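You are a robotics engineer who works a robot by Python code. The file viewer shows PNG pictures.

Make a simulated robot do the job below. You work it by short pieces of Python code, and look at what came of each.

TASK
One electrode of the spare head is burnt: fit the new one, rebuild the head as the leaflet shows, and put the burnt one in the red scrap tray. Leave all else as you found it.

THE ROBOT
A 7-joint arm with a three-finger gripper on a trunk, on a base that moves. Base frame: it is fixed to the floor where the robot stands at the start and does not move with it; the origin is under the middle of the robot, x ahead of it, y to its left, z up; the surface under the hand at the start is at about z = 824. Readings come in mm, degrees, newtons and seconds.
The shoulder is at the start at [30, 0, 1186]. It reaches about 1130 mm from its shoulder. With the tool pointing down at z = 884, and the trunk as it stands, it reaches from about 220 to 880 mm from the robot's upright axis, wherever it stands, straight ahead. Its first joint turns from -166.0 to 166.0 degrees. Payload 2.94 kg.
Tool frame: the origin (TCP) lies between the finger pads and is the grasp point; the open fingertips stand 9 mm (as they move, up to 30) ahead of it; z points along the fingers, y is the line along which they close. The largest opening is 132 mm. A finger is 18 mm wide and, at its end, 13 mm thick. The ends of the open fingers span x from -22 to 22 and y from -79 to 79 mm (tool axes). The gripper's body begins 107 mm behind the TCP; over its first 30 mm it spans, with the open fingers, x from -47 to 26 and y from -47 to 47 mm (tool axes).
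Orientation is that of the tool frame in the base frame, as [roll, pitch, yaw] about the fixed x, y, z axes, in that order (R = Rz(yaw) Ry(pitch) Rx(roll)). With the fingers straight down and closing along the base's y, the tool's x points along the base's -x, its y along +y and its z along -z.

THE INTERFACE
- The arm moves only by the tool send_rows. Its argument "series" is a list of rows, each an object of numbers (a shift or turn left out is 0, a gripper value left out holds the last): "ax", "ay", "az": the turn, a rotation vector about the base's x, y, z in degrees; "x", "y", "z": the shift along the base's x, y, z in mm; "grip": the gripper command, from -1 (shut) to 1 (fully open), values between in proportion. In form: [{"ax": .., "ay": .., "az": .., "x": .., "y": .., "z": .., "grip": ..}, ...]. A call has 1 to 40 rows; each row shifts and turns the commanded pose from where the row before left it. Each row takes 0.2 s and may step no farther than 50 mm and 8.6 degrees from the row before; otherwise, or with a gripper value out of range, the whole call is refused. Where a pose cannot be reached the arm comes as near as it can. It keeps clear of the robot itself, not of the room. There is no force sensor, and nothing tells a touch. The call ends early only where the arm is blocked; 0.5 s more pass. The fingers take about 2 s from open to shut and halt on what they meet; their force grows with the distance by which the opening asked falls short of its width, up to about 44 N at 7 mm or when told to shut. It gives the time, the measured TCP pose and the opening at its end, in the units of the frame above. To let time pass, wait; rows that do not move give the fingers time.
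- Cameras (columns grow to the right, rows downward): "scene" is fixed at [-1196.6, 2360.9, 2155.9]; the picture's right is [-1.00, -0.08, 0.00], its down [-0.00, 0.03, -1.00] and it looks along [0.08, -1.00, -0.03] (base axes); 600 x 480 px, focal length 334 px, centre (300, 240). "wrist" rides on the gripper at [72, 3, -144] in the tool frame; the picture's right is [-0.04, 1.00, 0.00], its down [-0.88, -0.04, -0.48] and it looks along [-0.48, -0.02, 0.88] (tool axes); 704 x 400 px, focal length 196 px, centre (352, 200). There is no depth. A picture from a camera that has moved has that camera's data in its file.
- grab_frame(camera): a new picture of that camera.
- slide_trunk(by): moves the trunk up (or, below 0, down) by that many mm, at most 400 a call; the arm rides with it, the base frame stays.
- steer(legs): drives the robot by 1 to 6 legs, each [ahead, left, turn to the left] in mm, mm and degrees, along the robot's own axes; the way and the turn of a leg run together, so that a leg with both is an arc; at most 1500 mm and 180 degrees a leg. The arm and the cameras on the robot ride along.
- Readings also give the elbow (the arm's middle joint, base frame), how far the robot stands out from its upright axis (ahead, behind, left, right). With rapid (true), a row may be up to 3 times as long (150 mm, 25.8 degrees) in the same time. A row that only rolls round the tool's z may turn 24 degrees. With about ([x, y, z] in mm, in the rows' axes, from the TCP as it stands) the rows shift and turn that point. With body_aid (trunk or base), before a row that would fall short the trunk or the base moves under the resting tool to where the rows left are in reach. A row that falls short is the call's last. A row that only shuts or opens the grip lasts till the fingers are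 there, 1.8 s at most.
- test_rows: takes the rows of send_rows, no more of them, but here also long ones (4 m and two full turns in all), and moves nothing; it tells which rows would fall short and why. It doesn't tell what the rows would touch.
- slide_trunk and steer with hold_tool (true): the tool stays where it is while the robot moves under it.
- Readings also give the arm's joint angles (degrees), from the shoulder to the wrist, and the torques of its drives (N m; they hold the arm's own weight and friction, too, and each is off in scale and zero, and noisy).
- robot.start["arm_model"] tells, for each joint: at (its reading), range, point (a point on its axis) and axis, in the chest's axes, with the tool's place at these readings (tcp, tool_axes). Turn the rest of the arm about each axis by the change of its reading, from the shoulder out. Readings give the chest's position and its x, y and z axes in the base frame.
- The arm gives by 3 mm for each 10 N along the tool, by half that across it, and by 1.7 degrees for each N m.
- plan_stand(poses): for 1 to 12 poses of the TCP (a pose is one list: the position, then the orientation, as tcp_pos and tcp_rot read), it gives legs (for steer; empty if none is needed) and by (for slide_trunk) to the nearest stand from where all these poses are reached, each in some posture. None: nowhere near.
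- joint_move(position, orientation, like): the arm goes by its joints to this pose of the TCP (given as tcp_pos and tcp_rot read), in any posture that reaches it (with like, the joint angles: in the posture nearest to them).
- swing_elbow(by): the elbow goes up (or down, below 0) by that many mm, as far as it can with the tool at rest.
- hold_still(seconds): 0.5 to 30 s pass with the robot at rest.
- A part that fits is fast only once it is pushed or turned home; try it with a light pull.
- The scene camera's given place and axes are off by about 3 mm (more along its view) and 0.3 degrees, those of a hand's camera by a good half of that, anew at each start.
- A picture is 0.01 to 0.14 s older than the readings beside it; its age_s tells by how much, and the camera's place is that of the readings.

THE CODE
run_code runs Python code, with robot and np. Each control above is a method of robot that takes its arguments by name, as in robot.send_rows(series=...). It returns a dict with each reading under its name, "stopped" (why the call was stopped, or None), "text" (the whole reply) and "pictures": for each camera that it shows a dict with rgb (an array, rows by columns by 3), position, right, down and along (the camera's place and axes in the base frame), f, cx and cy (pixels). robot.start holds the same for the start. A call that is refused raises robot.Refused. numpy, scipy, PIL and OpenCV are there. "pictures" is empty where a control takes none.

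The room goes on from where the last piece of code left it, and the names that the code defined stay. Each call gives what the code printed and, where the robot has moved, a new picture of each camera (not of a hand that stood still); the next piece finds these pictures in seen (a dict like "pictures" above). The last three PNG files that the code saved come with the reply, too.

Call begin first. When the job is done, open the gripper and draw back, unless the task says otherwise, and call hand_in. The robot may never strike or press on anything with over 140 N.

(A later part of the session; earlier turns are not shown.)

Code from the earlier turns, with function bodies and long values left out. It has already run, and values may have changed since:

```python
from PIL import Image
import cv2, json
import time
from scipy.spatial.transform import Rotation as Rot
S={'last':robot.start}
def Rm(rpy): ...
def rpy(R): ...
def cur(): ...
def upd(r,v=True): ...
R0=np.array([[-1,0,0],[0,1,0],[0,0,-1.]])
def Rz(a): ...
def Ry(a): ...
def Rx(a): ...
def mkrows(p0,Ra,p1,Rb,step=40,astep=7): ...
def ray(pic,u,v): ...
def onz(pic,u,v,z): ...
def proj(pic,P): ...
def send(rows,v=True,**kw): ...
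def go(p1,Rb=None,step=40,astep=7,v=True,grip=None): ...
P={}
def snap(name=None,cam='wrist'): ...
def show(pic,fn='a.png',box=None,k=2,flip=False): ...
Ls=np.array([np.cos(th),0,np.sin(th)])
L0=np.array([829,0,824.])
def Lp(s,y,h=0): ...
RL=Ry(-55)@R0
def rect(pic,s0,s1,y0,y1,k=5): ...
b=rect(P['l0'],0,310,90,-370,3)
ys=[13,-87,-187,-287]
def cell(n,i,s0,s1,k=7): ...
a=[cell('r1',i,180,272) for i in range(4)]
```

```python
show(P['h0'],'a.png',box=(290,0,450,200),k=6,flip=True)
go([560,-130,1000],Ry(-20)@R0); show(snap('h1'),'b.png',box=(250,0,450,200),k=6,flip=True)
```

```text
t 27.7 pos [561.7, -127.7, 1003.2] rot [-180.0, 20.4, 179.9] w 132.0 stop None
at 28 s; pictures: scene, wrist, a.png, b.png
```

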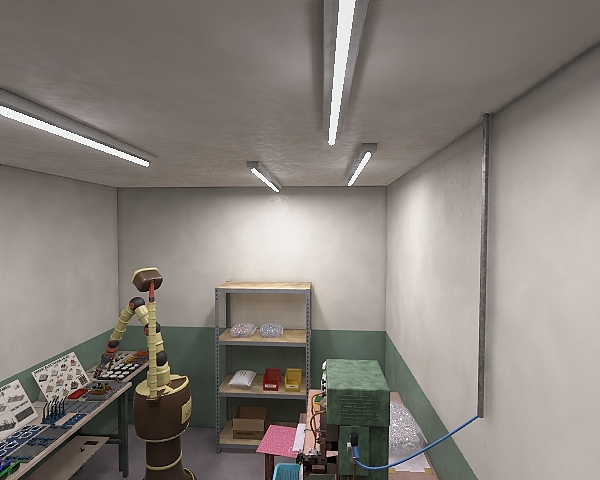

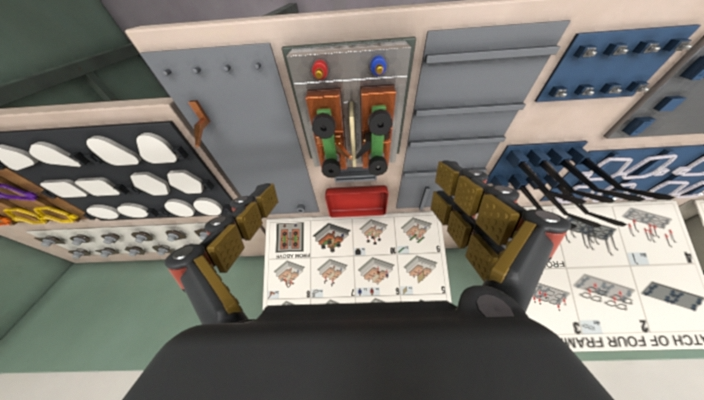

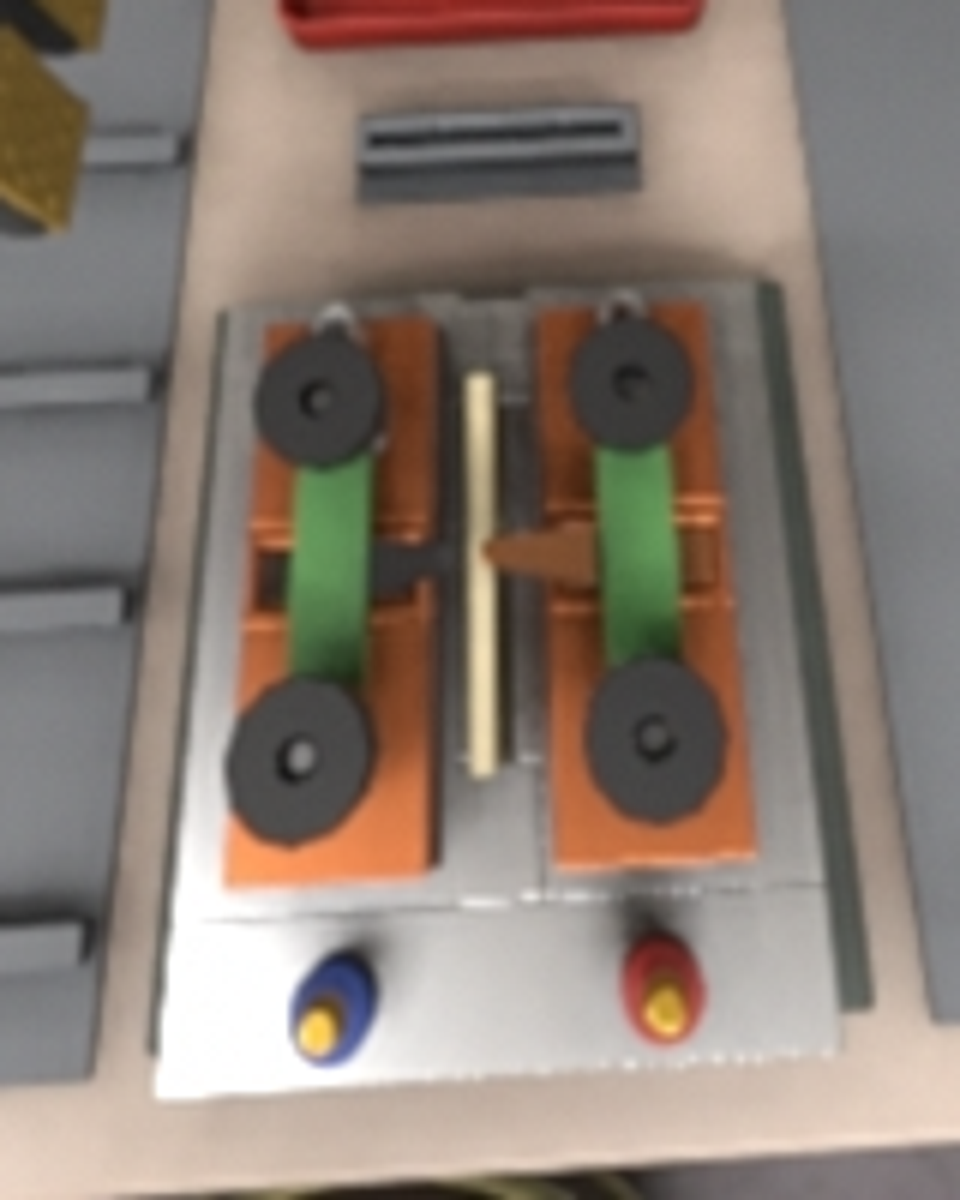

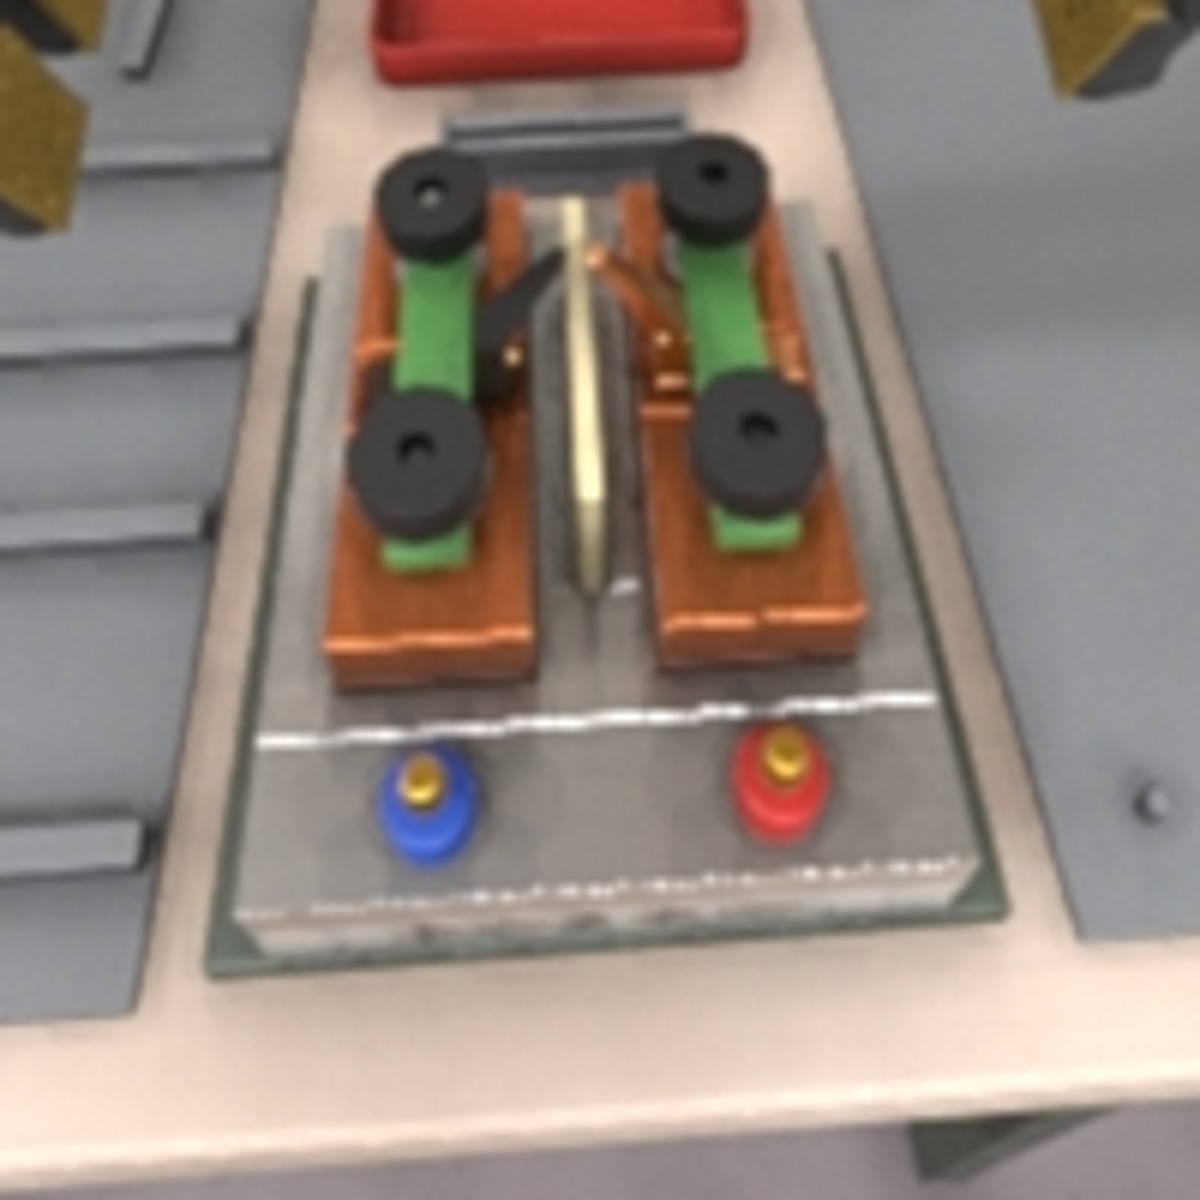

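```python
def tri(obs):
    A=np.zeros((3,3));b=np.zeros(3)
    for n,u,v in obs:
        o,d=ray(P[n],u,v); d=d/np.linalg.norm(d); M=np.eye(3)-np.outer(d,d); A+=M; b+=M@o
    X=np.linalg.solve(A,b)
    res=[np.round(proj(P[n],X)-[u,v],1).tolist() for n,u,v in obs]
    return X.round(1),res
f=lambda X,Y:(450-X/6,200-Y/6)
for nm,a,b in [('LF',(318,398),(430,190)),('LN',(297,757),(416,446)),('RF',(630,382),(712,173)),('RN',(655,738),(759,428)),('tip',(487,552),(597,255)),('blue',(316,1035),(422,775)),('red',(664,1012),(786,752)),('blkL',(225,887),(326,648)),('blkL2',(430,878),(533,635)),('blkR',(756,857),(865,610)),('plateN',(484,778),(592,497)),('plateF',(480,372),(573,197)),('base',(157,1098),(235,918))]:
    print(nm,tri([('h0',*f(*a)),('h1',*f(*b))]))
```

```text
LF (array([613.1, -95. , 905.9]), [[0.1, 0.0], [-0.1, -0.0]])
LN (array([552. , -95.9, 907.6]), [[0.0, -0.0], [-0.0, -0.0]])
RF (array([ 613.4, -157.8,  907.1]), [[0.3, 0.0], [-0.2, -0.0]])
RN (array([ 552.4, -158.9,  907.3]), [[0.2, 0.0], [-0.2, -0.0]])
tip (array([ 582.7, -130.5,  920.8]), [[-0.0, -0.0], [0.0, -0.0]])
blue (array([507.7, -96.6, 879.9]), [[-0.1, -0.0], [0.1, 0.0]])
red (array([ 508.4, -158.9,  879.1]), [[0.1, 0.0], [-0.1, -0.0]])
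blkL (array([529.6, -77.4, 877.5]), [[-0.1, -0.0], [0.1, 0.0]])
blkL2 (array([ 529.6, -115.9,  878.3]), [[0.2, 0.0], [-0.3, -0.0]])
blkR (array([ 530.6, -177.7,  879.2]), [[0.3, 0.1], [-0.3, -0.0]])
plateN (array([ 546.6, -127.7,  895.8]), [[0.1, 0.0], [-0.1, -0.0]])
plateF (array([ 619.1, -126.6,  893.9]), [[0.1, 0.0], [-0.1, -0.0]])
base (array([494.3, -62.5, 856.5]), [[-0.2, -0.0], [0.2, 0.0]])
at 28 s; pictures: none, as the robot has not moved
```

```python
p0,Ra=cur()
Rs=Rz(-80)@Ry(-35)@R0
rows=mkrows(p0,Ra,[583,-100,1000],Rs)
print(robot.test_rows(series=rows)['text'])
r=go([583,-100,1000],Rs);print(r['joint angles'])
r=go([583,-120,960],Rs);print(r['joint angles'])
show(snap('h2'),'a.png',box=(250,20,450,220),k=6,flip=True)
```

```text
every row is in reach
t 30.8 pos [581.4, -99.8, 997.2] rot [179.9, 34.9, 99.9] w 132.0 stop None
[-5.5, 7.8, 40.8, 91.6, -49.5, 48.5, 122.4]
t 32.3 pos [583.6, -122.4, 959.3] rot [180.0, 34.9, 99.9] w 132.0 stop None
[-3.1, 11.2, 43.5, 89.9, -53.8, 44.7, 125.8]
at 32 s; pictures: scene, wrist, a.png
```

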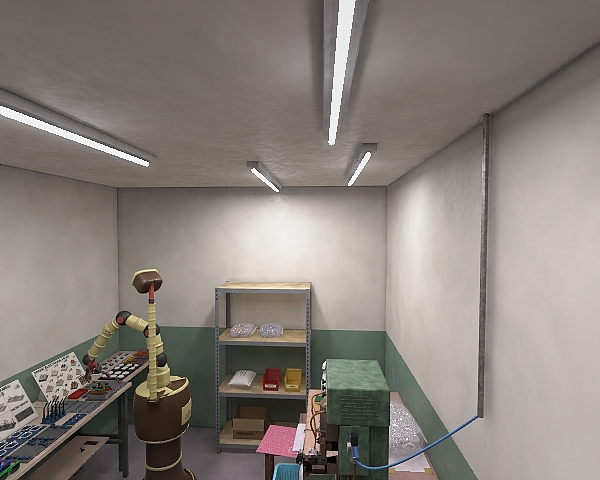

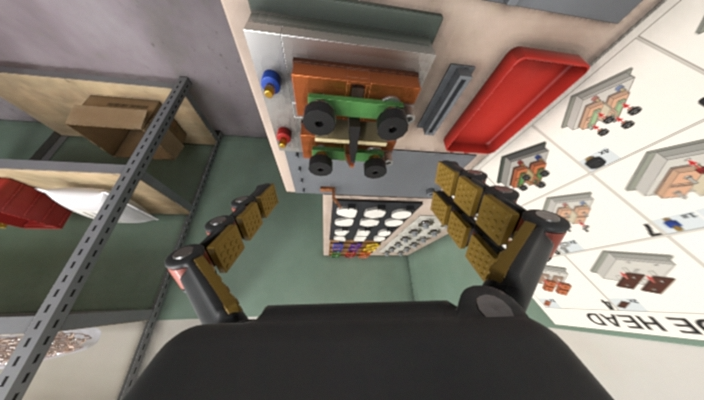

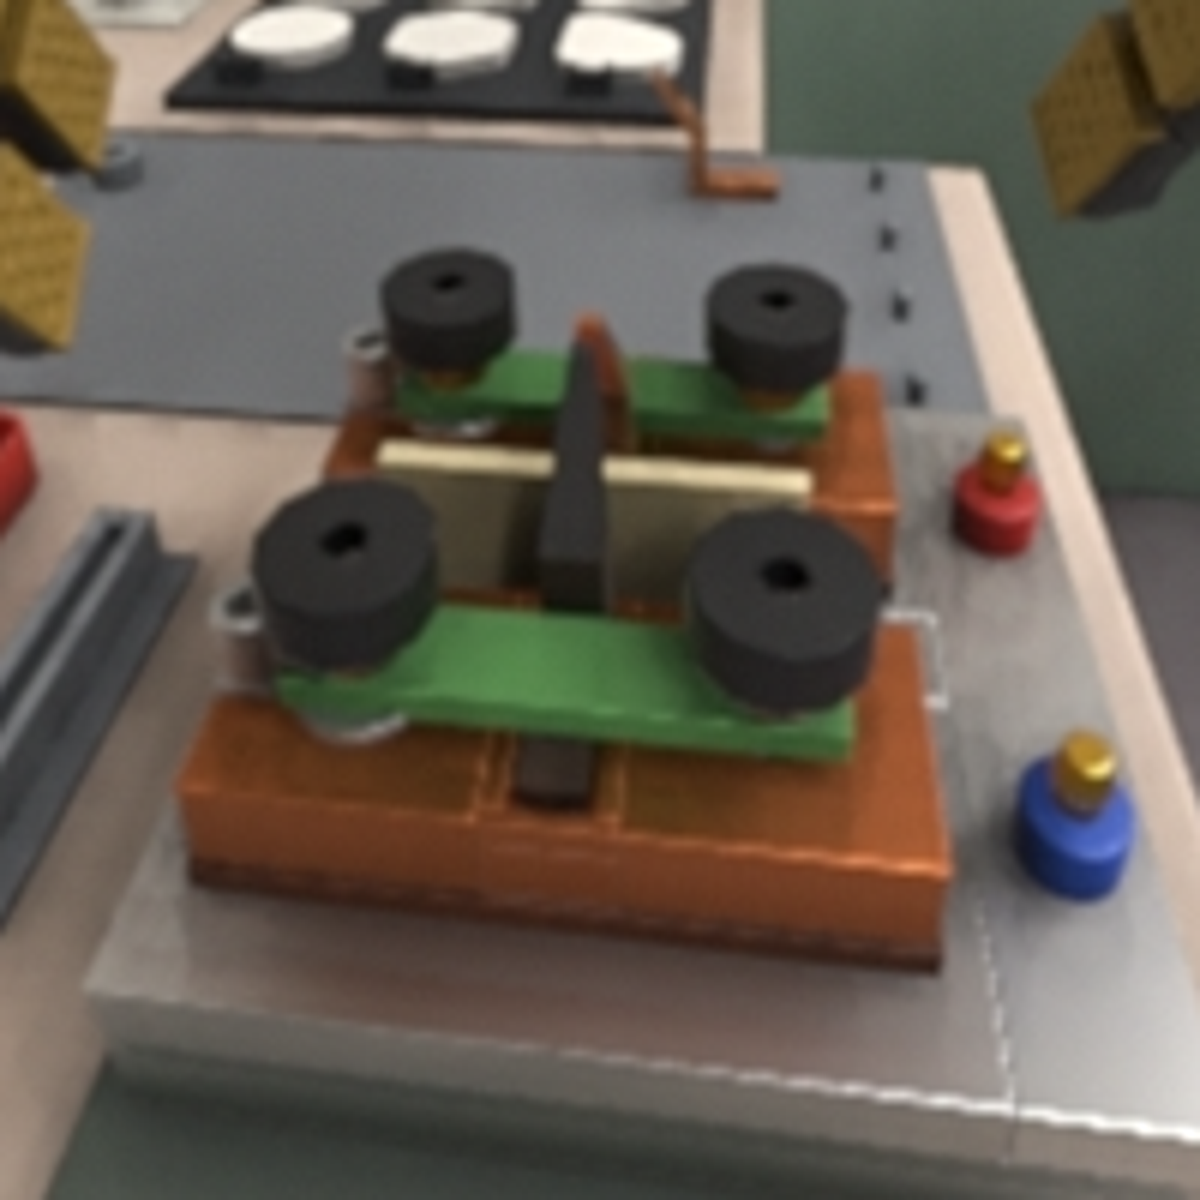

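```python
go([583,-150,1010],Rs)
r=go([560,-300,930],Rz(-80)@Ry(-25)@R0);print(r['joint angles'])
show(snap('e0'),'a.png',box=(220,20,460,220),k=5,flip=True)
r=go([590,-320,920],R0);print(r['joint angles'])
show(snap('e1'),'b.png',box=(250,0,500,200),k=5,flip=True)
```

```text
t 33.9 pos [580.6, -147.0, 1011.0] rot [-180.0, 35.1, 100.0] w 132.0 stop None
t 36.0 pos [561.5, -304.7, 929.9] rot [-180.0, 24.9, 100.0] w 132.0 stop None
[20.8, 15.7, 39.8, 88.9, -45.9, 30.1, 98.6]
t 39.0 pos [590.0, -318.9, 921.4] rot [179.7, 0.3, -180.0] w 132.0 stop None
[29.9, 33.7, 19.2, 84.4, 0.7, 42.4, -30.4]
at 39 s; pictures: scene, wrist, a.png, b.png
```

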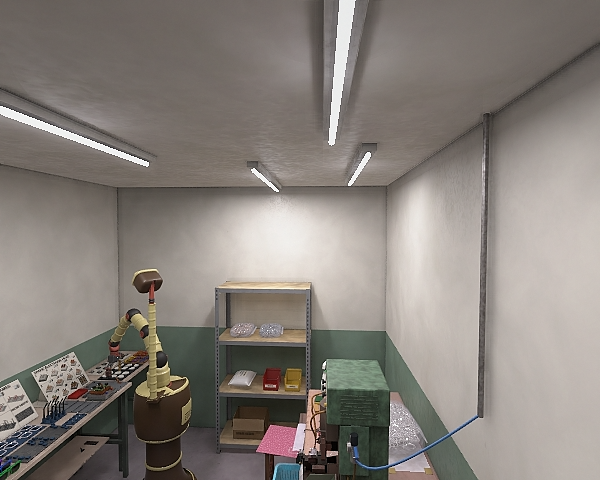

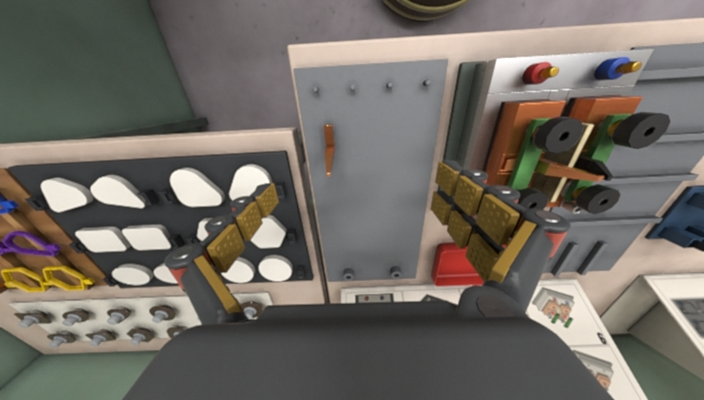

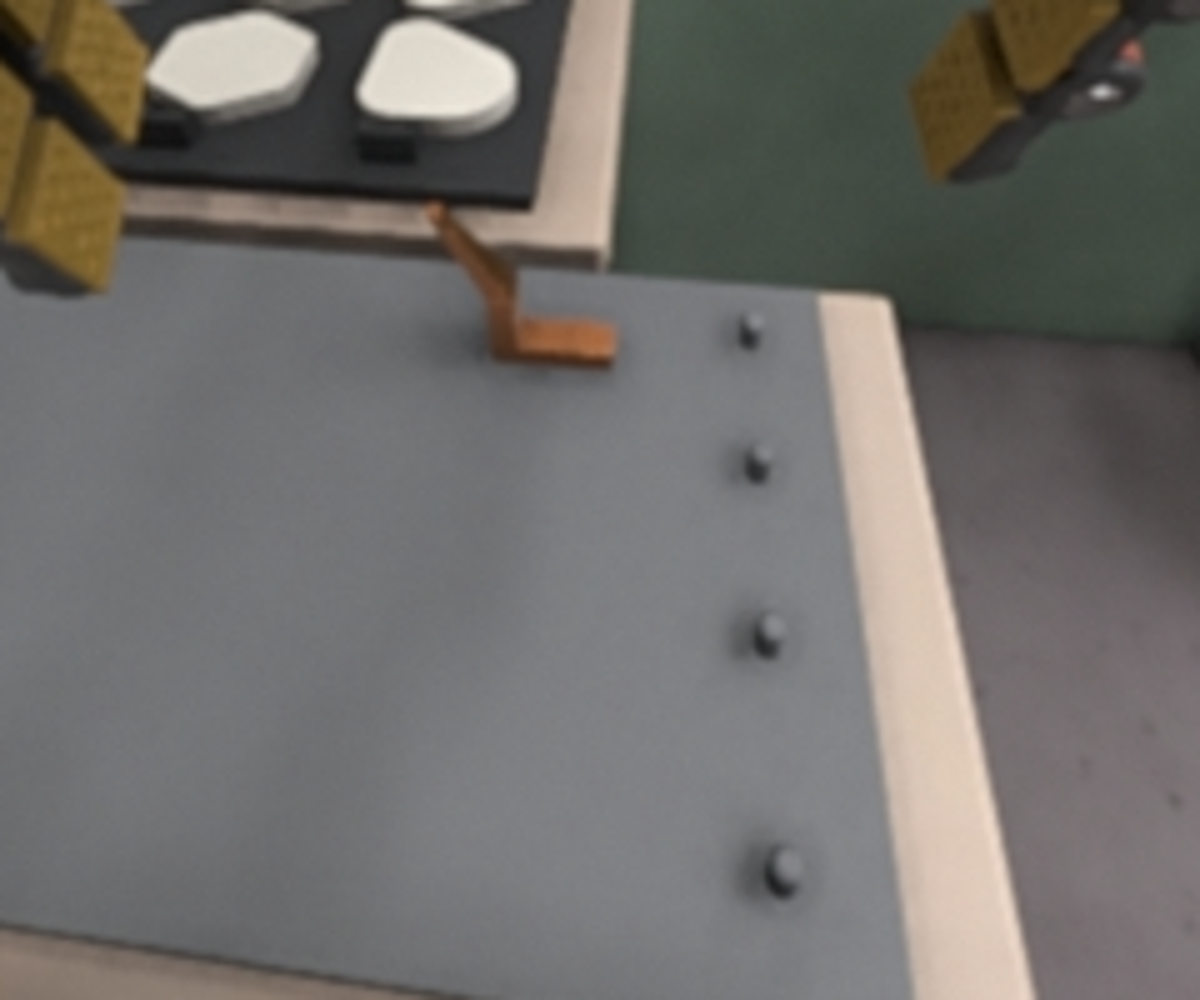

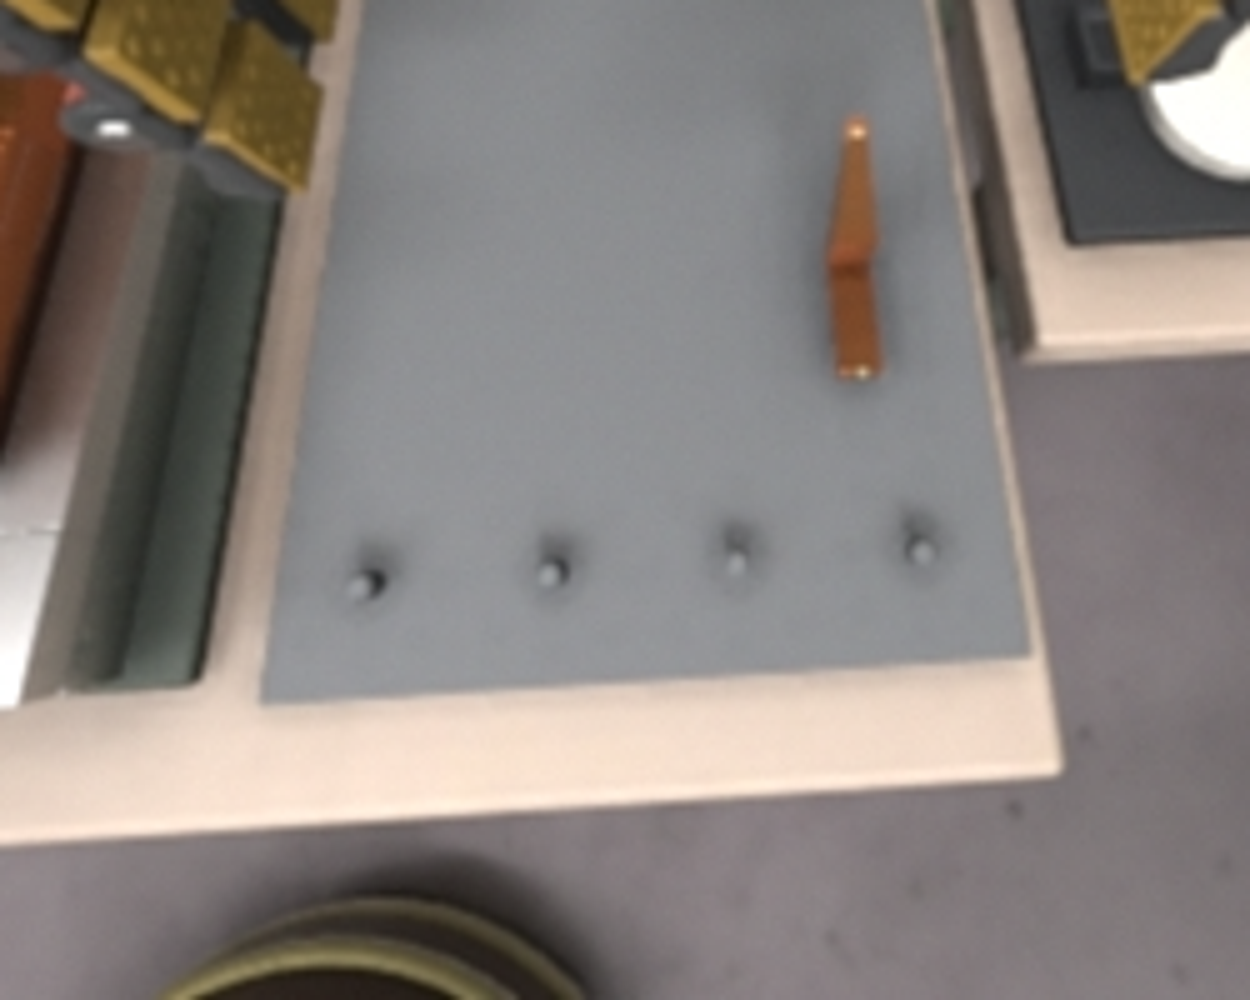

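```python
go([640,-290,930],R0)
def grip(w,v=True,extra=0):
    g=float(np.clip(w/66-1,-1,1))
    return send([dict(grip=g)]+[{}]*0+[dict(x=0)]*extra,v)
ims=[]
for w in [60,40,25,10,0]:
    grip(w,extra=3); p=snap(f'g{w}'); ims.append(cv2.resize(p['rgb'][110:310,252:472],None,fx=2.5,fy=2.5,interpolation=cv2.INTER_CUBIC))
ims.append(ims[0]*0)
Image.fromarray(np.vstack([np.hstack(ims[:3]),np.hstack(ims[3:])])).save('a.png')
for d in [dict(x=0),dict(x=0),dict(x=1),dict(x=1),dict(x=-1),dict(x=-1),dict(y=1),dict(y=1),dict(y=-1),dict(y=-1),dict(z=1),dict(z=1),dict(z=-1),dict(z=-1)]:
    print(d,end=' ');send([d])
```

```text
t 40.6 pos [642.6, -288.4, 928.9] rot [-179.8, -0.3, 180.0] w 132.0 stop None
t 43.4 pos [641.2, -289.0, 929.7] rot [-180.0, -0.6, 179.9] w 60.7 stop None
t 44.8 pos [641.4, -289.3, 930.0] rot [-179.9, -0.3, 180.0] w 39.5 stop None
t 46.4 pos [641.5, -289.3, 930.1] rot [-180.0, -0.5, 179.9] w 24.8 stop None
t 47.8 pos [641.5, -289.4, 930.1] rot [179.9, -0.6, 179.9] w 9.2 stop None
t 49.2 pos [641.5, -289.5, 930.2] rot [179.9, -0.6, 179.9] w 0.1 stop None
{'x': 0} t 49.5 pos [641.5, -289.5, 930.2] rot [179.9, -0.6, 179.9] w 0.1 stop None
{'x': 0} t 49.8 pos [641.5, -289.5, 930.2] rot [179.9, -0.6, 179.9] w 0.1 stop None
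{'x': 1} t 50.1 pos [641.5, -289.5, 930.2] rot [179.9, -0.6, 179.9] w 0.1 stop None
{'x': 1} t 50.5 pos [642.8, -288.5, 929.6] rot [179.9, -0.5, -179.9] w 0.1 stop None
{'x': -1} t 51.0 pos [641.8, -289.3, 928.4] rot [-180.0, -0.5, -179.9] w 0.1 stop None
{'x': -1} t 51.5 pos [639.8, -289.0, 929.4] rot [-180.0, -0.5, -179.9] w 0.1 stop None
{'y': 1} t 52.2 pos [640.7, -287.1, 928.9] rot [-180.0, -0.5, -179.9] w 0.1 stop None
{'y': 1} t 52.7 pos [640.9, -286.0, 928.6] rot [-180.0, -0.5, -179.9] w 0.1 stop None
{'y': -1} t 53.2 pos [641.1, -288.1, 928.7] rot [179.9, -0.5, -179.9] w 0.1 stop None
{'y': -1} t 53.8 pos [641.6, -288.6, 928.1] rot [179.9, -0.5, -179.9] w 0.1 stop None
{'z': 1} t 54.3 pos [641.0, -289.4, 930.5] rot [-180.0, -0.5, -179.9] w 0.1 stop None
{'z': 1} t 54.9 pos [640.8, -288.6, 931.9] rot [-180.0, -0.5, -179.9] w 0.1 stop None
{'z': -1} t 55.3 pos [640.8, -289.4, 929.2] rot [-180.0, -0.5, -179.9] w 0.1 stop None
{'z': -1} t 55.8 pos [640.8, -289.9, 928.6] rot [179.9, -0.5, -179.9] w 0.1 stop None
at 56 s; pictures: scene, wrist, a.png
```

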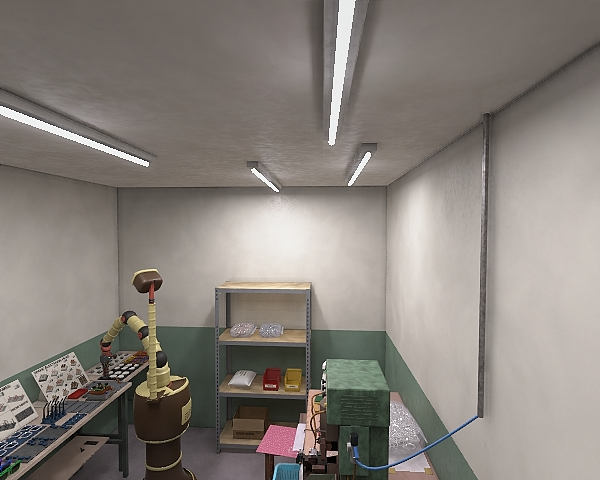

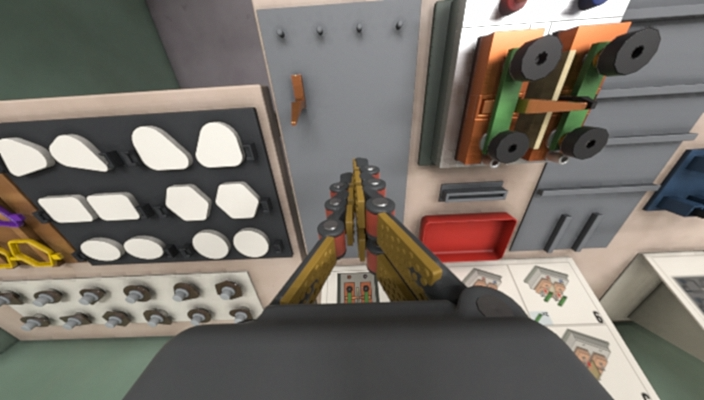

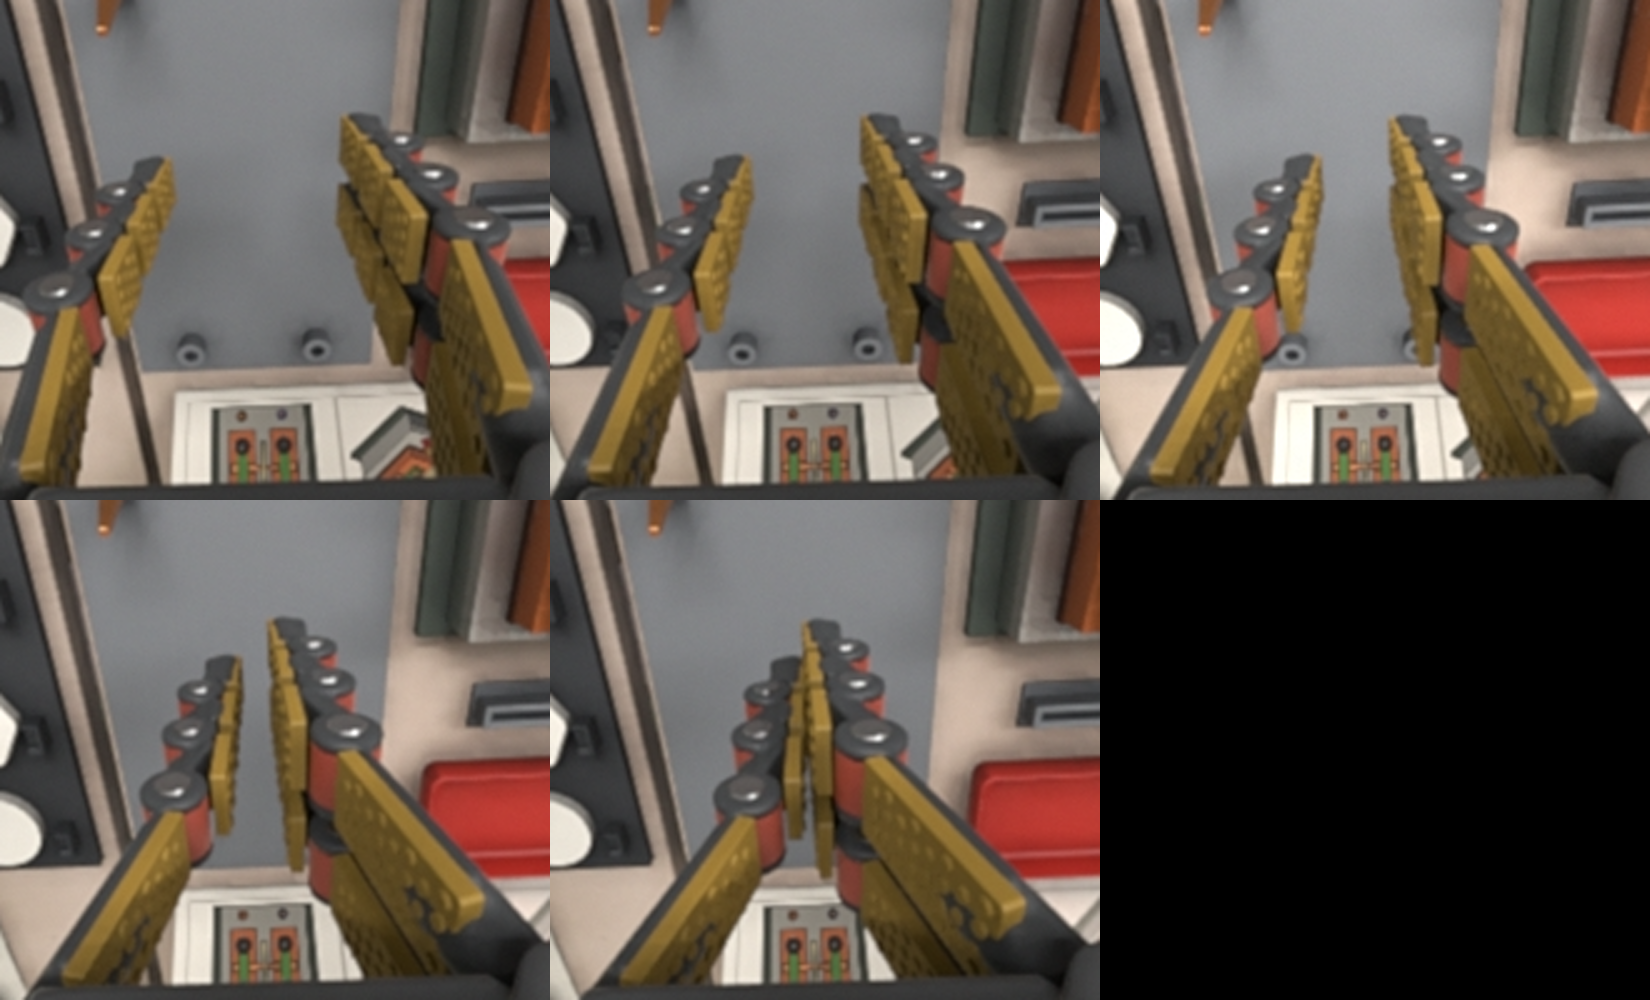

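```python
C={'p':np.array([641.0,-288.9,929.3]),'R':Rm([179.96,-0.5,-179.9])}
LOG=[]
def send(rows,v=True,**kw):
    r=None
    for i in range(0,len(rows),40):
        ch=rows[i:i+40]
        r=robot.send_rows(series=ch,**kw); S['last']=r
        for w in ch:
            C['p']=C['p']+np.array([w.get('x',0),w.get('y',0),w.get('z',0)])
            C['R']=Rot.from_rotvec([w.get('ax',0),w.get('ay',0),w.get('az',0)],degrees=True).as_matrix()@C['R']
        if r['stopped']: print('STOPPED',r['text']); break
    p,R=cur(); e=p-C['p']; er=Rot.from_matrix(R@C['R'].T).as_rotvec(degrees=True)
    LOG.append((r['time'],C['p'].copy(),e,er,r['joint angles'],r['joint torques']))
    if v: print('t',r['time'],'C',C['p'].round(1),'err',e.round(1),er.round(2),'w',r['grip_width'],'j7',r['joint angles'][6])
    if r['stopped']: raise RuntimeError('stopped: '+str(r['stopped']))
    return r
def go(p1=None,Rb=None,step=40,astep=7,v=True,w=None,settle=1):
    if p1 is None: p1=C['p']
    if Rb is None: Rb=C['R']
    rows=mkrows(C['p'],C['R'],p1,Rb,step,astep)
    if w is not None: rows[0]['grip']=float(np.clip(w/66-1,-1,1))
    return send(rows+[dict(x=0)]*settle,v)
def Ryaw(a): return Rz(a)@R0
def spin(a,st=20,dz=0,v=True,settle=1):
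    n=int(np.ceil(abs(a)/st))
    return send([dict(az=a/n,z=dz/n) for i in range(n)]+[dict(x=0)]*settle,v)
def snap(name=None,cam='wrist'):
    r=robot.grab_frame(camera=cam); pic=r['pictures'][cam]
    pic['tcp']=np.array(S['last']['tcp_pos']); pic['rot']=S['last']['tcp_rot']; pic['Cp']=C['p'].copy(); pic['CR']=C['R'].copy(); pic['q']=S['last']['joint angles']; pic['w']=S['last']['grip_width']
    if name: P[name]=pic
    return pic
print(robot.grab_frame(camera='wrist').keys())
go([620,-250,1000],R0,w=132)
go([583,-127,1000],R0)
go([583,-127,960],R0); snap('c0')
for i,a in enumerate([45,45,45,-180,-45,-45]):
    spin(a,settle=2); snap(f'c{i+1}')
spin(135)
```

```text
dict_keys(['stopped', 'text', 'taken', 'pictures'])
t 57.1 C [ 620. -250. 1000.] err [ 0.  -0.1  0.1] [-0.2 -0.1 -0. ] w 75.7 j7 -23.0
t 58.8 C [ 583. -127. 1000.] err [ 1.  -0.6  2.6] [-0.2  0.  -0. ] w 131.8 j7 -12.7
t 60.6 C [ 583. -127.  960.] err [-0.1  0.5 -0.3] [-0.2  0.  -0. ] w 131.8 j7 -12.8
t 61.6 C [ 583. -127.  960.] err [-0.5  0.8  0.2] [ 0.14 -0.14  0.2 ] w 131.8 j7 -58.6
t 62.7 C [ 583. -127.  960.] err [ 0.4  0.5 -1.5] [ 0.4 -0.2  0.2] w 131.8 j7 -104.1
t 63.8 C [ 583. -127.  960.] err [-0.7  0.5  1. ] [0.42 0.14 0.1 ] w 131.8 j7 -148.8
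t 66.1 C [ 583. -127.  960.] err [-0.2  0.1  0.5] [-0.42  0.   -0.5 ] w 131.8 j7 33.1
t 67.2 C [ 583. -127.  960.] err [-1.2  0.6  0.2] [-0.1  0.5 -0.2] w 131.8 j7 77.6
t 68.3 C [ 583. -127.  960.] err [-0.5  1.   0.5] [ 0.28  0.42 -0.2 ] w 131.8 j7 121.9
t 70.3 C [ 583. -127.  960.] err [0.9 0.8 0.2] [-0.2 -0.   0.3] w 131.8 j7 -13.1
at 70 s; pictures: scene, wrist
```

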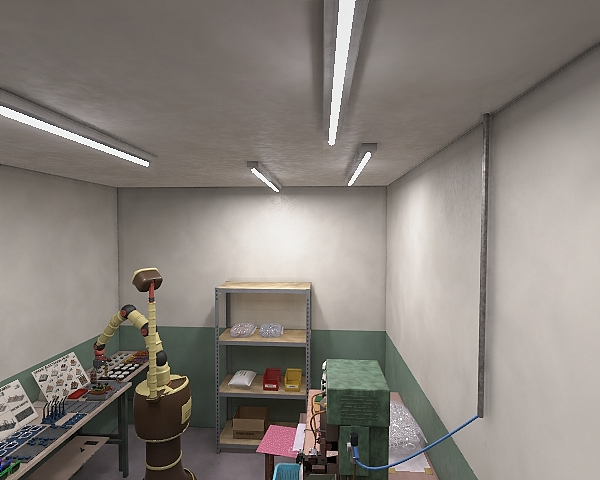

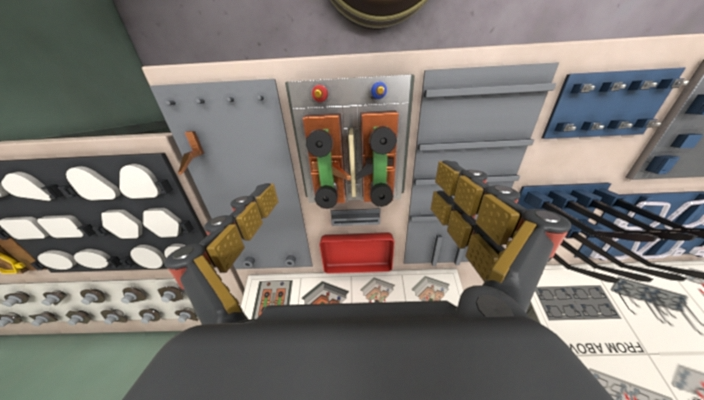

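```python
from scipy.optimize import least_squares
from scipy.sparse import lil_matrix
# gripper mask
def gmask(w=132):
    m=np.ones((400,704),np.uint8)
    cv2.fillPoly(m,[np.array([(110,400),(160,335),(190,318),(158,255),(205,215),(270,175),(285,205),(245,295),(455,290),(425,215),(432,152),(575,208),(570,240),(535,315),(570,345),(622,400)])],0) if w>100 else cv2.fillPoly(m,[np.array([(110,400),(160,335),(230,300),(262,220),(300,145),(415,145),(475,200),(535,315),(570,345),(622,400)])],0)
    m[:3]=0;m[-3:]=0;m[:,:3]=0;m[:,-3:]=0
    return m
M132=gmask(132);MC=gmask(0)
def gray(pic):
    if 'g' not in pic: pic['g']=cv2.cvtColor(pic['rgb'],cv2.COLOR_RGB2GRAY).astype(np.float32)
    return pic['g']
def pmask(pic): return M132 if pic.get('w',132)>100 else MC
def patch(pic,X,res,n,e1=np.array([1.,0,0]),e2=np.array([0,1.,0])):
    g=np.arange(-n,n+1)*res
    Q=X+g[:,None,None]*e1+g[None,:,None]*e2
    if ((Q-pic['position'])@pic['along']).min()<30: return None
    uv=(proj(pic,Q)-.5).astype(np.float32)
    if uv[...,0].min()<1 or uv[...,1].min()<1 or uv[...,0].max()>702 or uv[...,1].max()>398: return None
    ui=uv[::n//2,::n//2].round().astype(int)
    if pmask(pic)[ui[...,1],ui[...,0]].min()==0: return None
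    return cv2.remap(gray(pic),uv[...,0],uv[...,1],cv2.INTER_CUBIC)
def ncc(a,b):
    a=a-a.mean();b=b-b.mean(); return float((a*b).sum()/np.sqrt((a*a).sum()*(b*b).sum()+1e-6))
def match(T,pic,X,res,n,sr):
    I=patch(pic,X,res,n+sr)
    if I is None: return None
    c=cv2.matchTemplate(I,T,cv2.TM_CCOEFF_NORMED)
    i,j=np.unravel_index(c.argmax(),c.shape)
    if i in(0,2*sr) or j in (0,2*sr): return None
    gx=(c[i+1,j]-c[i-1,j])/2;gy=(c[i,j+1]-c[i,j-1])/2
    H=np.array([[c[i+1,j]+c[i-1,j]-2*c[i,j],(c[i+1,j+1]+c[i-1,j-1]-c[i+1,j-1]-c[i-1,j+1])/4],[0,c[i,j+1]+c[i,j-1]-2*c[i,j]]]);H[1,0]=H[0,1]
    ev=np.linalg.eigvalsh(-H)
    if ev[0]<0.008: return None
    d=-np.linalg.solve(H,[gx,gy])
    if abs(d).max()>1: return None
    return proj(pic,X+np.array([(i-sr+d[0])*res,(j-sr+d[1])*res,0])),c[i,j]
names=['h0','h1','e1','g0','c0','c1','c2','c3','c4','c5','c6']
P['g0']['w']=0
t0=time.time()
tracks=[]
for rn in ['c0','h0','e1','c2','c5','c3','c6','g0']:
    rp=P[rn]
    cs=cv2.goodFeaturesToTrack(gray(rp),260,0.01,7,mask=pmask(rp),blockSize=5)[:,0]+.5
    for u,v in cs:
        o,d=ray(rp,u,v)
        if d[2]>-0.3: continue
        X=onz(rp,u,v,830)
        if not(470<X[0]<825 and -640<X[1]<420): continue
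        if any(np.linalg.norm(proj(rp,t['X'])-[u,v])<4 for t in tracks): continue
        best=(-1,None)
        inhead=(480<X[0]<740 and -240<X[1]<-20)
        for z in np.arange(822,912 if inhead else 850,3):
            X=onz(rp,u,v,z); res=np.linalg.norm(X-o)/196*0.6
            T=patch(rp,X,res,8)
            if T is None: continue
            sc=[ncc(T,b) for b in [patch(P[n],X,res,8) for n in names if n!=rn] if b is not None]
            if len(sc)<2: continue
            s_=np.mean(sorted(sc)[-4:])
            if s_>best[0]: best=(s_,X,res,T)
        if best[0]<0.6: continue
        _,X,res,T=best
        ob={rn:np.array([u,v])}
        for n in names:
            if n==rn: continue
            m=match(T,P[n],X,res,8,6)
            if m is not None and m[1]>0.85: ob[n]=m[0]
        if len(ob)>=3: tracks.append(dict(X=X,ob=ob,ref=rn,res=res))
print(len(tracks),time.time()-t0,{n:sum(n in t['ob'] for t in tracks) for n in names})
```

```text
185 21.482967376708984 {'h0': 137, 'h1': 94, 'e1': 54, 'g0': 76, 'c0': 114, 'c1': 62, 'c2': 68, 'c3': 59, 'c4': 46, 'c5': 49, 'c6': 49}
at 70 s; pictures: none, as the robot has not moved
```

```python
def camT(pic): return np.stack([pic['right'],pic['down'],pic['along']],1),pic['position']
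# nominal mount
ms=[]
for n in names:
    Rc,pc=camT(P[n]); Rt=Rm(P[n]['rot']); ms.append(np.r_[Rt.T@(pc-P[n]['tcp']),Rot.from_matrix(Rt.T@Rc).as_rotvec(degrees=True)])
ms=np.array(ms); print(ms.mean(0),ms.std(0))
mp0=ms.mean(0)[:3]; mR0=Rot.from_rotvec(ms.mean(0)[3:],degrees=True).as_matrix()
def rv(v): return Rot.from_rotvec(v,degrees=True).as_matrix()
def BA(names,tracks,fitk=False):
    obs=[(i,names.index(n),*uv) for i,t in enumerate(tracks) for n,uv in t['ob'].items() if n in names]
    obs=np.array(obs); ti=obs[:,0].astype(int); ci=obs[:,1].astype(int); UV=obs[:,2:]
    nc=len(names);nt=len(tracks)
    tp=np.array([P[n]['tcp'] for n in names]); tR=np.array([Rm(P[n]['rot']) for n in names])
    def unpack(x):
        m=x[:8]; d=x[8:8+6*nc].reshape(nc,6); X=x[8+6*nc:].reshape(nt,3)
        Rt=Rot.from_rotvec(d[:,3:],degrees=True).as_matrix()@tR; pt=tp+d[:,:3]
        Rc=Rt@(rv(m[3:6])@mR0); pc=pt+Rt@(mp0+m[:3])
        return m,d,X,Rc,pc
    def fun(x):
        m,d,X,Rc,pc=unpack(x)
        Y=np.einsum('nji,nj->ni',Rc[ci],X[ti]-pc[ci]); q=Y[:,:2]/Y[:,2:]
        q=q*(1+m[7]*0.01*(q**2).sum(1,keepdims=True))
        r=(q*(196.4+m[6])+[352,200]-UV)/0.2
        nr=np.linalg.norm(r,axis=1,keepdims=True)+1e-9
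        r=r*np.sqrt(np.log1p((nr/1.5)**2))*1.5/nr
        return np.r_[r.ravel(),m[:3]/2,m[3:6]/0.3,m[6]/(2 if fitk else .01),m[7]/(2 if fitk else .001),(d/[.6,.6,.6,.05,.05,.05]).ravel()]
    x0=np.r_[np.zeros(8+6*nc),np.array([t['X'] for t in tracks]).ravel()]
    Sp=lil_matrix((2*len(obs)+8+6*nc,len(x0)),dtype=int)
    for k in range(len(obs)):
        Sp[2*k:2*k+2,:8]=1;Sp[2*k:2*k+2,8+6*ci[k]:14+6*ci[k]]=1;Sp[2*k:2*k+2,8+6*nc+3*ti[k]:11+6*nc+3*ti[k]]=1
    for k in range(8+6*nc): Sp[2*len(obs)+k,k]=1
    from scipy.optimize._numdiff import approx_derivative,group_columns
    from scipy.sparse.linalg import spsolve
    import scipy.sparse as sp
    Sp=Sp.tocsr(); gr=group_columns(Sp); x=x0;lam=1e-3;f0=fun(x)
    for it in range(40):
        J=approx_derivative(fun,x,method='2-point',abs_step=1e-5,sparsity=(Sp,gr)); H=(J.T@J).tocsc()
        while True:
            dx=spsolve(H+lam*sp.eye(len(x)).tocsc(),-J.T@f0); f1=fun(x+dx)
            if f1@f1<f0@f0 or lam>1e6: break
            lam*=10
        imp=f0@f0-f1@f1; x=x+dx;f0=f1;lam/=5
        if imp<1e-2: break
    m,d,X,Rc,pc=unpack(x)
    Y=np.einsum('nji,nj->ni',Rc[ci],X[ti]-pc[ci]); q=Y[:,:2]/Y[:,2:]; q=q*(1+m[7]*0.01*(q**2).sum(1,keepdims=True))
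    e=np.linalg.norm(q*(196.4+m[6])+[352,200]-UV,axis=1)
    cov=np.linalg.inv(H.toarray()+1e-9*np.eye(len(x)))
    print('cost',f0@f0,'it',it,'median px',np.median(e),'90%',np.percentile(e,90)); print('mount',m.round(2),'sd',np.sqrt(np.diag(cov))[:8].round(2))
    return m,d,X,Rc,pc,e,ti
for fk in (True,False):
    m,d,X,Rc,pc,e,ti=BA(names,tracks,fk)
    print(d.round(2))
```

```text
[  72.48616229    2.6134014  -142.79578228  -21.92654037  -22.88758732
   90.38910831] [0.72765952 0.80726391 0.9745819  0.08688535 0.09588048 0.08976563]
cost 2059.298938425787 it 39 median px 0.20819286270624207 90% 1.5180088279180044
mount [-0.98 -1.61 -0.44  0.04 -0.02 -0.02 -0.04  0.04] sd [0.33 0.26 1.41 0.02 0.03 0.11 0.23 0.04]
[[-0.17  0.81  1.07  0.06 -0.02 -0.12]
 [ 0.08 -0.46 -1.05  0.    0.07 -0.14]
 [-0.18 -0.02 -0.53  0.    0.04  0.08]
 [ 0.15  0.06  0.15 -0.04  0.01  0.06]
 [ 0.11  0.03  1.03 -0.01 -0.02  0.  ]
 [ 0.3  -0.34  0.54 -0.   -0.07  0.05]
 [-0.4  -0.46  0.78  0.04  0.01  0.05]
 [ 0.39  1.19 -1.47 -0.02  0.    0.09]
 [-0.49  0.35 -0.2   0.03 -0.   -0.01]
 [ 0.31 -0.49  0.1  -0.    0.01 -0.02]
 [-0.09 -0.65 -0.43 -0.06 -0.02 -0.06]]
cost 2058.4957142103035 it 35 median px 0.19934000934513046 90% 1.5353733111974028
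mount [-0.9  -1.58 -0.43  0.04 -0.03 -0.01 -0.    0.  ] sd [0.28 0.26 1.4  0.02 0.03 0.1  0.01 0.  ]
[[-0.18  0.8   1.07  0.06 -0.02 -0.12]
 [ 0.08 -0.46 -1.03  0.    0.07 -0.14]
 [-0.2  -0.02 -0.51 -0.01  0.04  0.07]
 [ 0.15  0.05  0.17 -0.05  0.01  0.06]
 [ 0.11  0.01  1.02 -0.01 -0.02  0.01]
 [ 0.31 -0.32  0.54  0.01 -0.07  0.05]
 [-0.4  -0.46  0.78  0.04  0.01  0.05]
 [ 0.4   1.19 -1.48 -0.02 -0.    0.1 ]
 [-0.47  0.35 -0.2   0.03 -0.   -0.01]
 [ 0.31 -0.49  0.07 -0.    0.01 -0.01]
 [-0.08 -0.65 -0.43 -0.06 -0.02 -0.07]]
at 70 s; pictures: none, as the robot has not moved
```

```python
def setpose(pic,Rc,pc):
    pic['right'],pic['down'],pic['along']=Rc[:,0].copy(),Rc[:,1].copy(),Rc[:,2].copy(); pic['position']=pc.copy()
for n,R_,p_ in zip(names,Rc,pc): setpose(P[n],R_,p_)
def rematch(tracks,X,names,thr=0.9):
    out=[]
    for t,x in zip(tracks,X):
        if not 815<x[2]<915: continue
        rp=P[t['ref']]; x=onz(rp,*t['ob'][t['ref']],x[2])
        T=patch(rp,x,t['res'],8)
        if T is None: continue
        ob={t['ref']:t['ob'][t['ref']]}
        for n in names:
            if n==t['ref']: continue
            mm=match(T,P[n],x,t['res'],8,3)
            if mm is not None and mm[1]>thr and np.linalg.norm(mm[0]-proj(P[n],x))<1.0: ob[n]=mm[0]
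        if len(ob)>=3: out.append(dict(X=x,ob=ob,ref=t['ref'],res=t['res']))
    return out
tracks=rematch(tracks,X,names); print(len(tracks),{n:sum(n in t['ob'] for t in tracks) for n in names})
m,d,X,Rc,pc,e,ti=BA(names,tracks)
print(d.round(2))
for n,R_,p_ in zip(names,Rc,pc): setpose(P[n],R_,p_)
for t,x in zip(tracks,X): t['X']=x
mp=mp0+m[:3]; mR=rv(m[3:6])@mR0
print(mp)
def ortho(pic,x0,x1,y0,y1,z,k=6):
    xs=np.arange(x1,x0,-1/k)-.5/k; ys_=np.arange(y1,y0,-1/k)-.5/k
    Yg,Xg=np.meshgrid(ys_,xs); Q=np.stack([Xg,Yg,Xg*0+z],-1)
    uv=(proj(pic,Q)-.5).astype(np.float32)
    return cv2.remap(pic['rgb'],uv[...,0],uv[...,1],cv2.INTER_CUBIC)
def grid(im,x0,x1,y0,y1,k,st=10):
    im=im.copy()
    for x in range(int(np.ceil(x0/st)*st),int(x1)+1,st):
        r=int(round((x1-x)*k)); cv2.line(im,(0,r),(8,r),(255,255,0),1); cv2.putText(im,str(x),(10,r+4),0,.4,(255,255,0),1)
        for y in range(int(np.ceil(y0/st)*st),int(y1)+1,st):
            c=int(round((y1-y)*k)); cv2.drawMarker(im,(c,r),(0,255,255),cv2.MARKER_CROSS,4,1)
    for y in range(int(np.ceil(y0/st)*st),int(y1)+1,st):
        c=int(round((y1-y)*k)); cv2.putText(im,str(y),(c-14,12),0,.4,(255,255,0),1)
    return im
def omean(ns,box,z,k=8,g=True,st=10):
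    a=np.mean([ortho(P[n] if isinstance(n,str) else n,*box,z,k).astype(float) for n in ns],0).astype(np.uint8)
    return grid(a,*box,k,st) if g else a
ns=['c0','c1','c2','c3','c4','c5','c6','h0']
box=(520,645,-150,-70)
Image.fromarray(np.hstack([omean(ns,box,z,7) for z in (907,886,878)])).save('a.png')
```

```text
122 {'h0': 100, 'h1': 72, 'e1': 32, 'g0': 50, 'c0': 87, 'c1': 35, 'c2': 28, 'c3': 27, 'c4': 30, 'c5': 22, 'c6': 29}
cost 548.0191093708651 it 24 median px 0.14220950886025374 90% 0.47783854415590515
mount [-0.96 -1.57 -0.26  0.04 -0.02  0.07 -0.    0.  ] sd [0.29 0.26 1.41 0.02 0.03 0.11 0.01 0.  ]
[[-0.2   0.73  1.07  0.08 -0.01 -0.11]
 [ 0.11 -0.66 -1.03  0.02  0.03 -0.13]
 [-0.12  0.06 -0.81 -0.01  0.08  0.06]
 [-0.08  0.01 -0.24 -0.06 -0.01  0.08]
 [ 0.12 -0.04  1.03  0.02 -0.03  0.01]
 [ 0.44 -0.3   0.61  0.01 -0.05  0.08]
 [-0.33 -0.35  0.97  0.01  0.04  0.05]
 [ 0.24  1.1  -1.17 -0.02 -0.03  0.09]
 [-0.44  0.58 -0.4  -0.01 -0.   -0.03]
 [ 0.35 -0.42  0.18 -0.03  0.01 -0.04]
 [-0.09 -0.71 -0.22 -0.02 -0.02 -0.06]]
[  71.52957948    1.04191658 -143.05221766]
at 70 s; pictures: a.png
```

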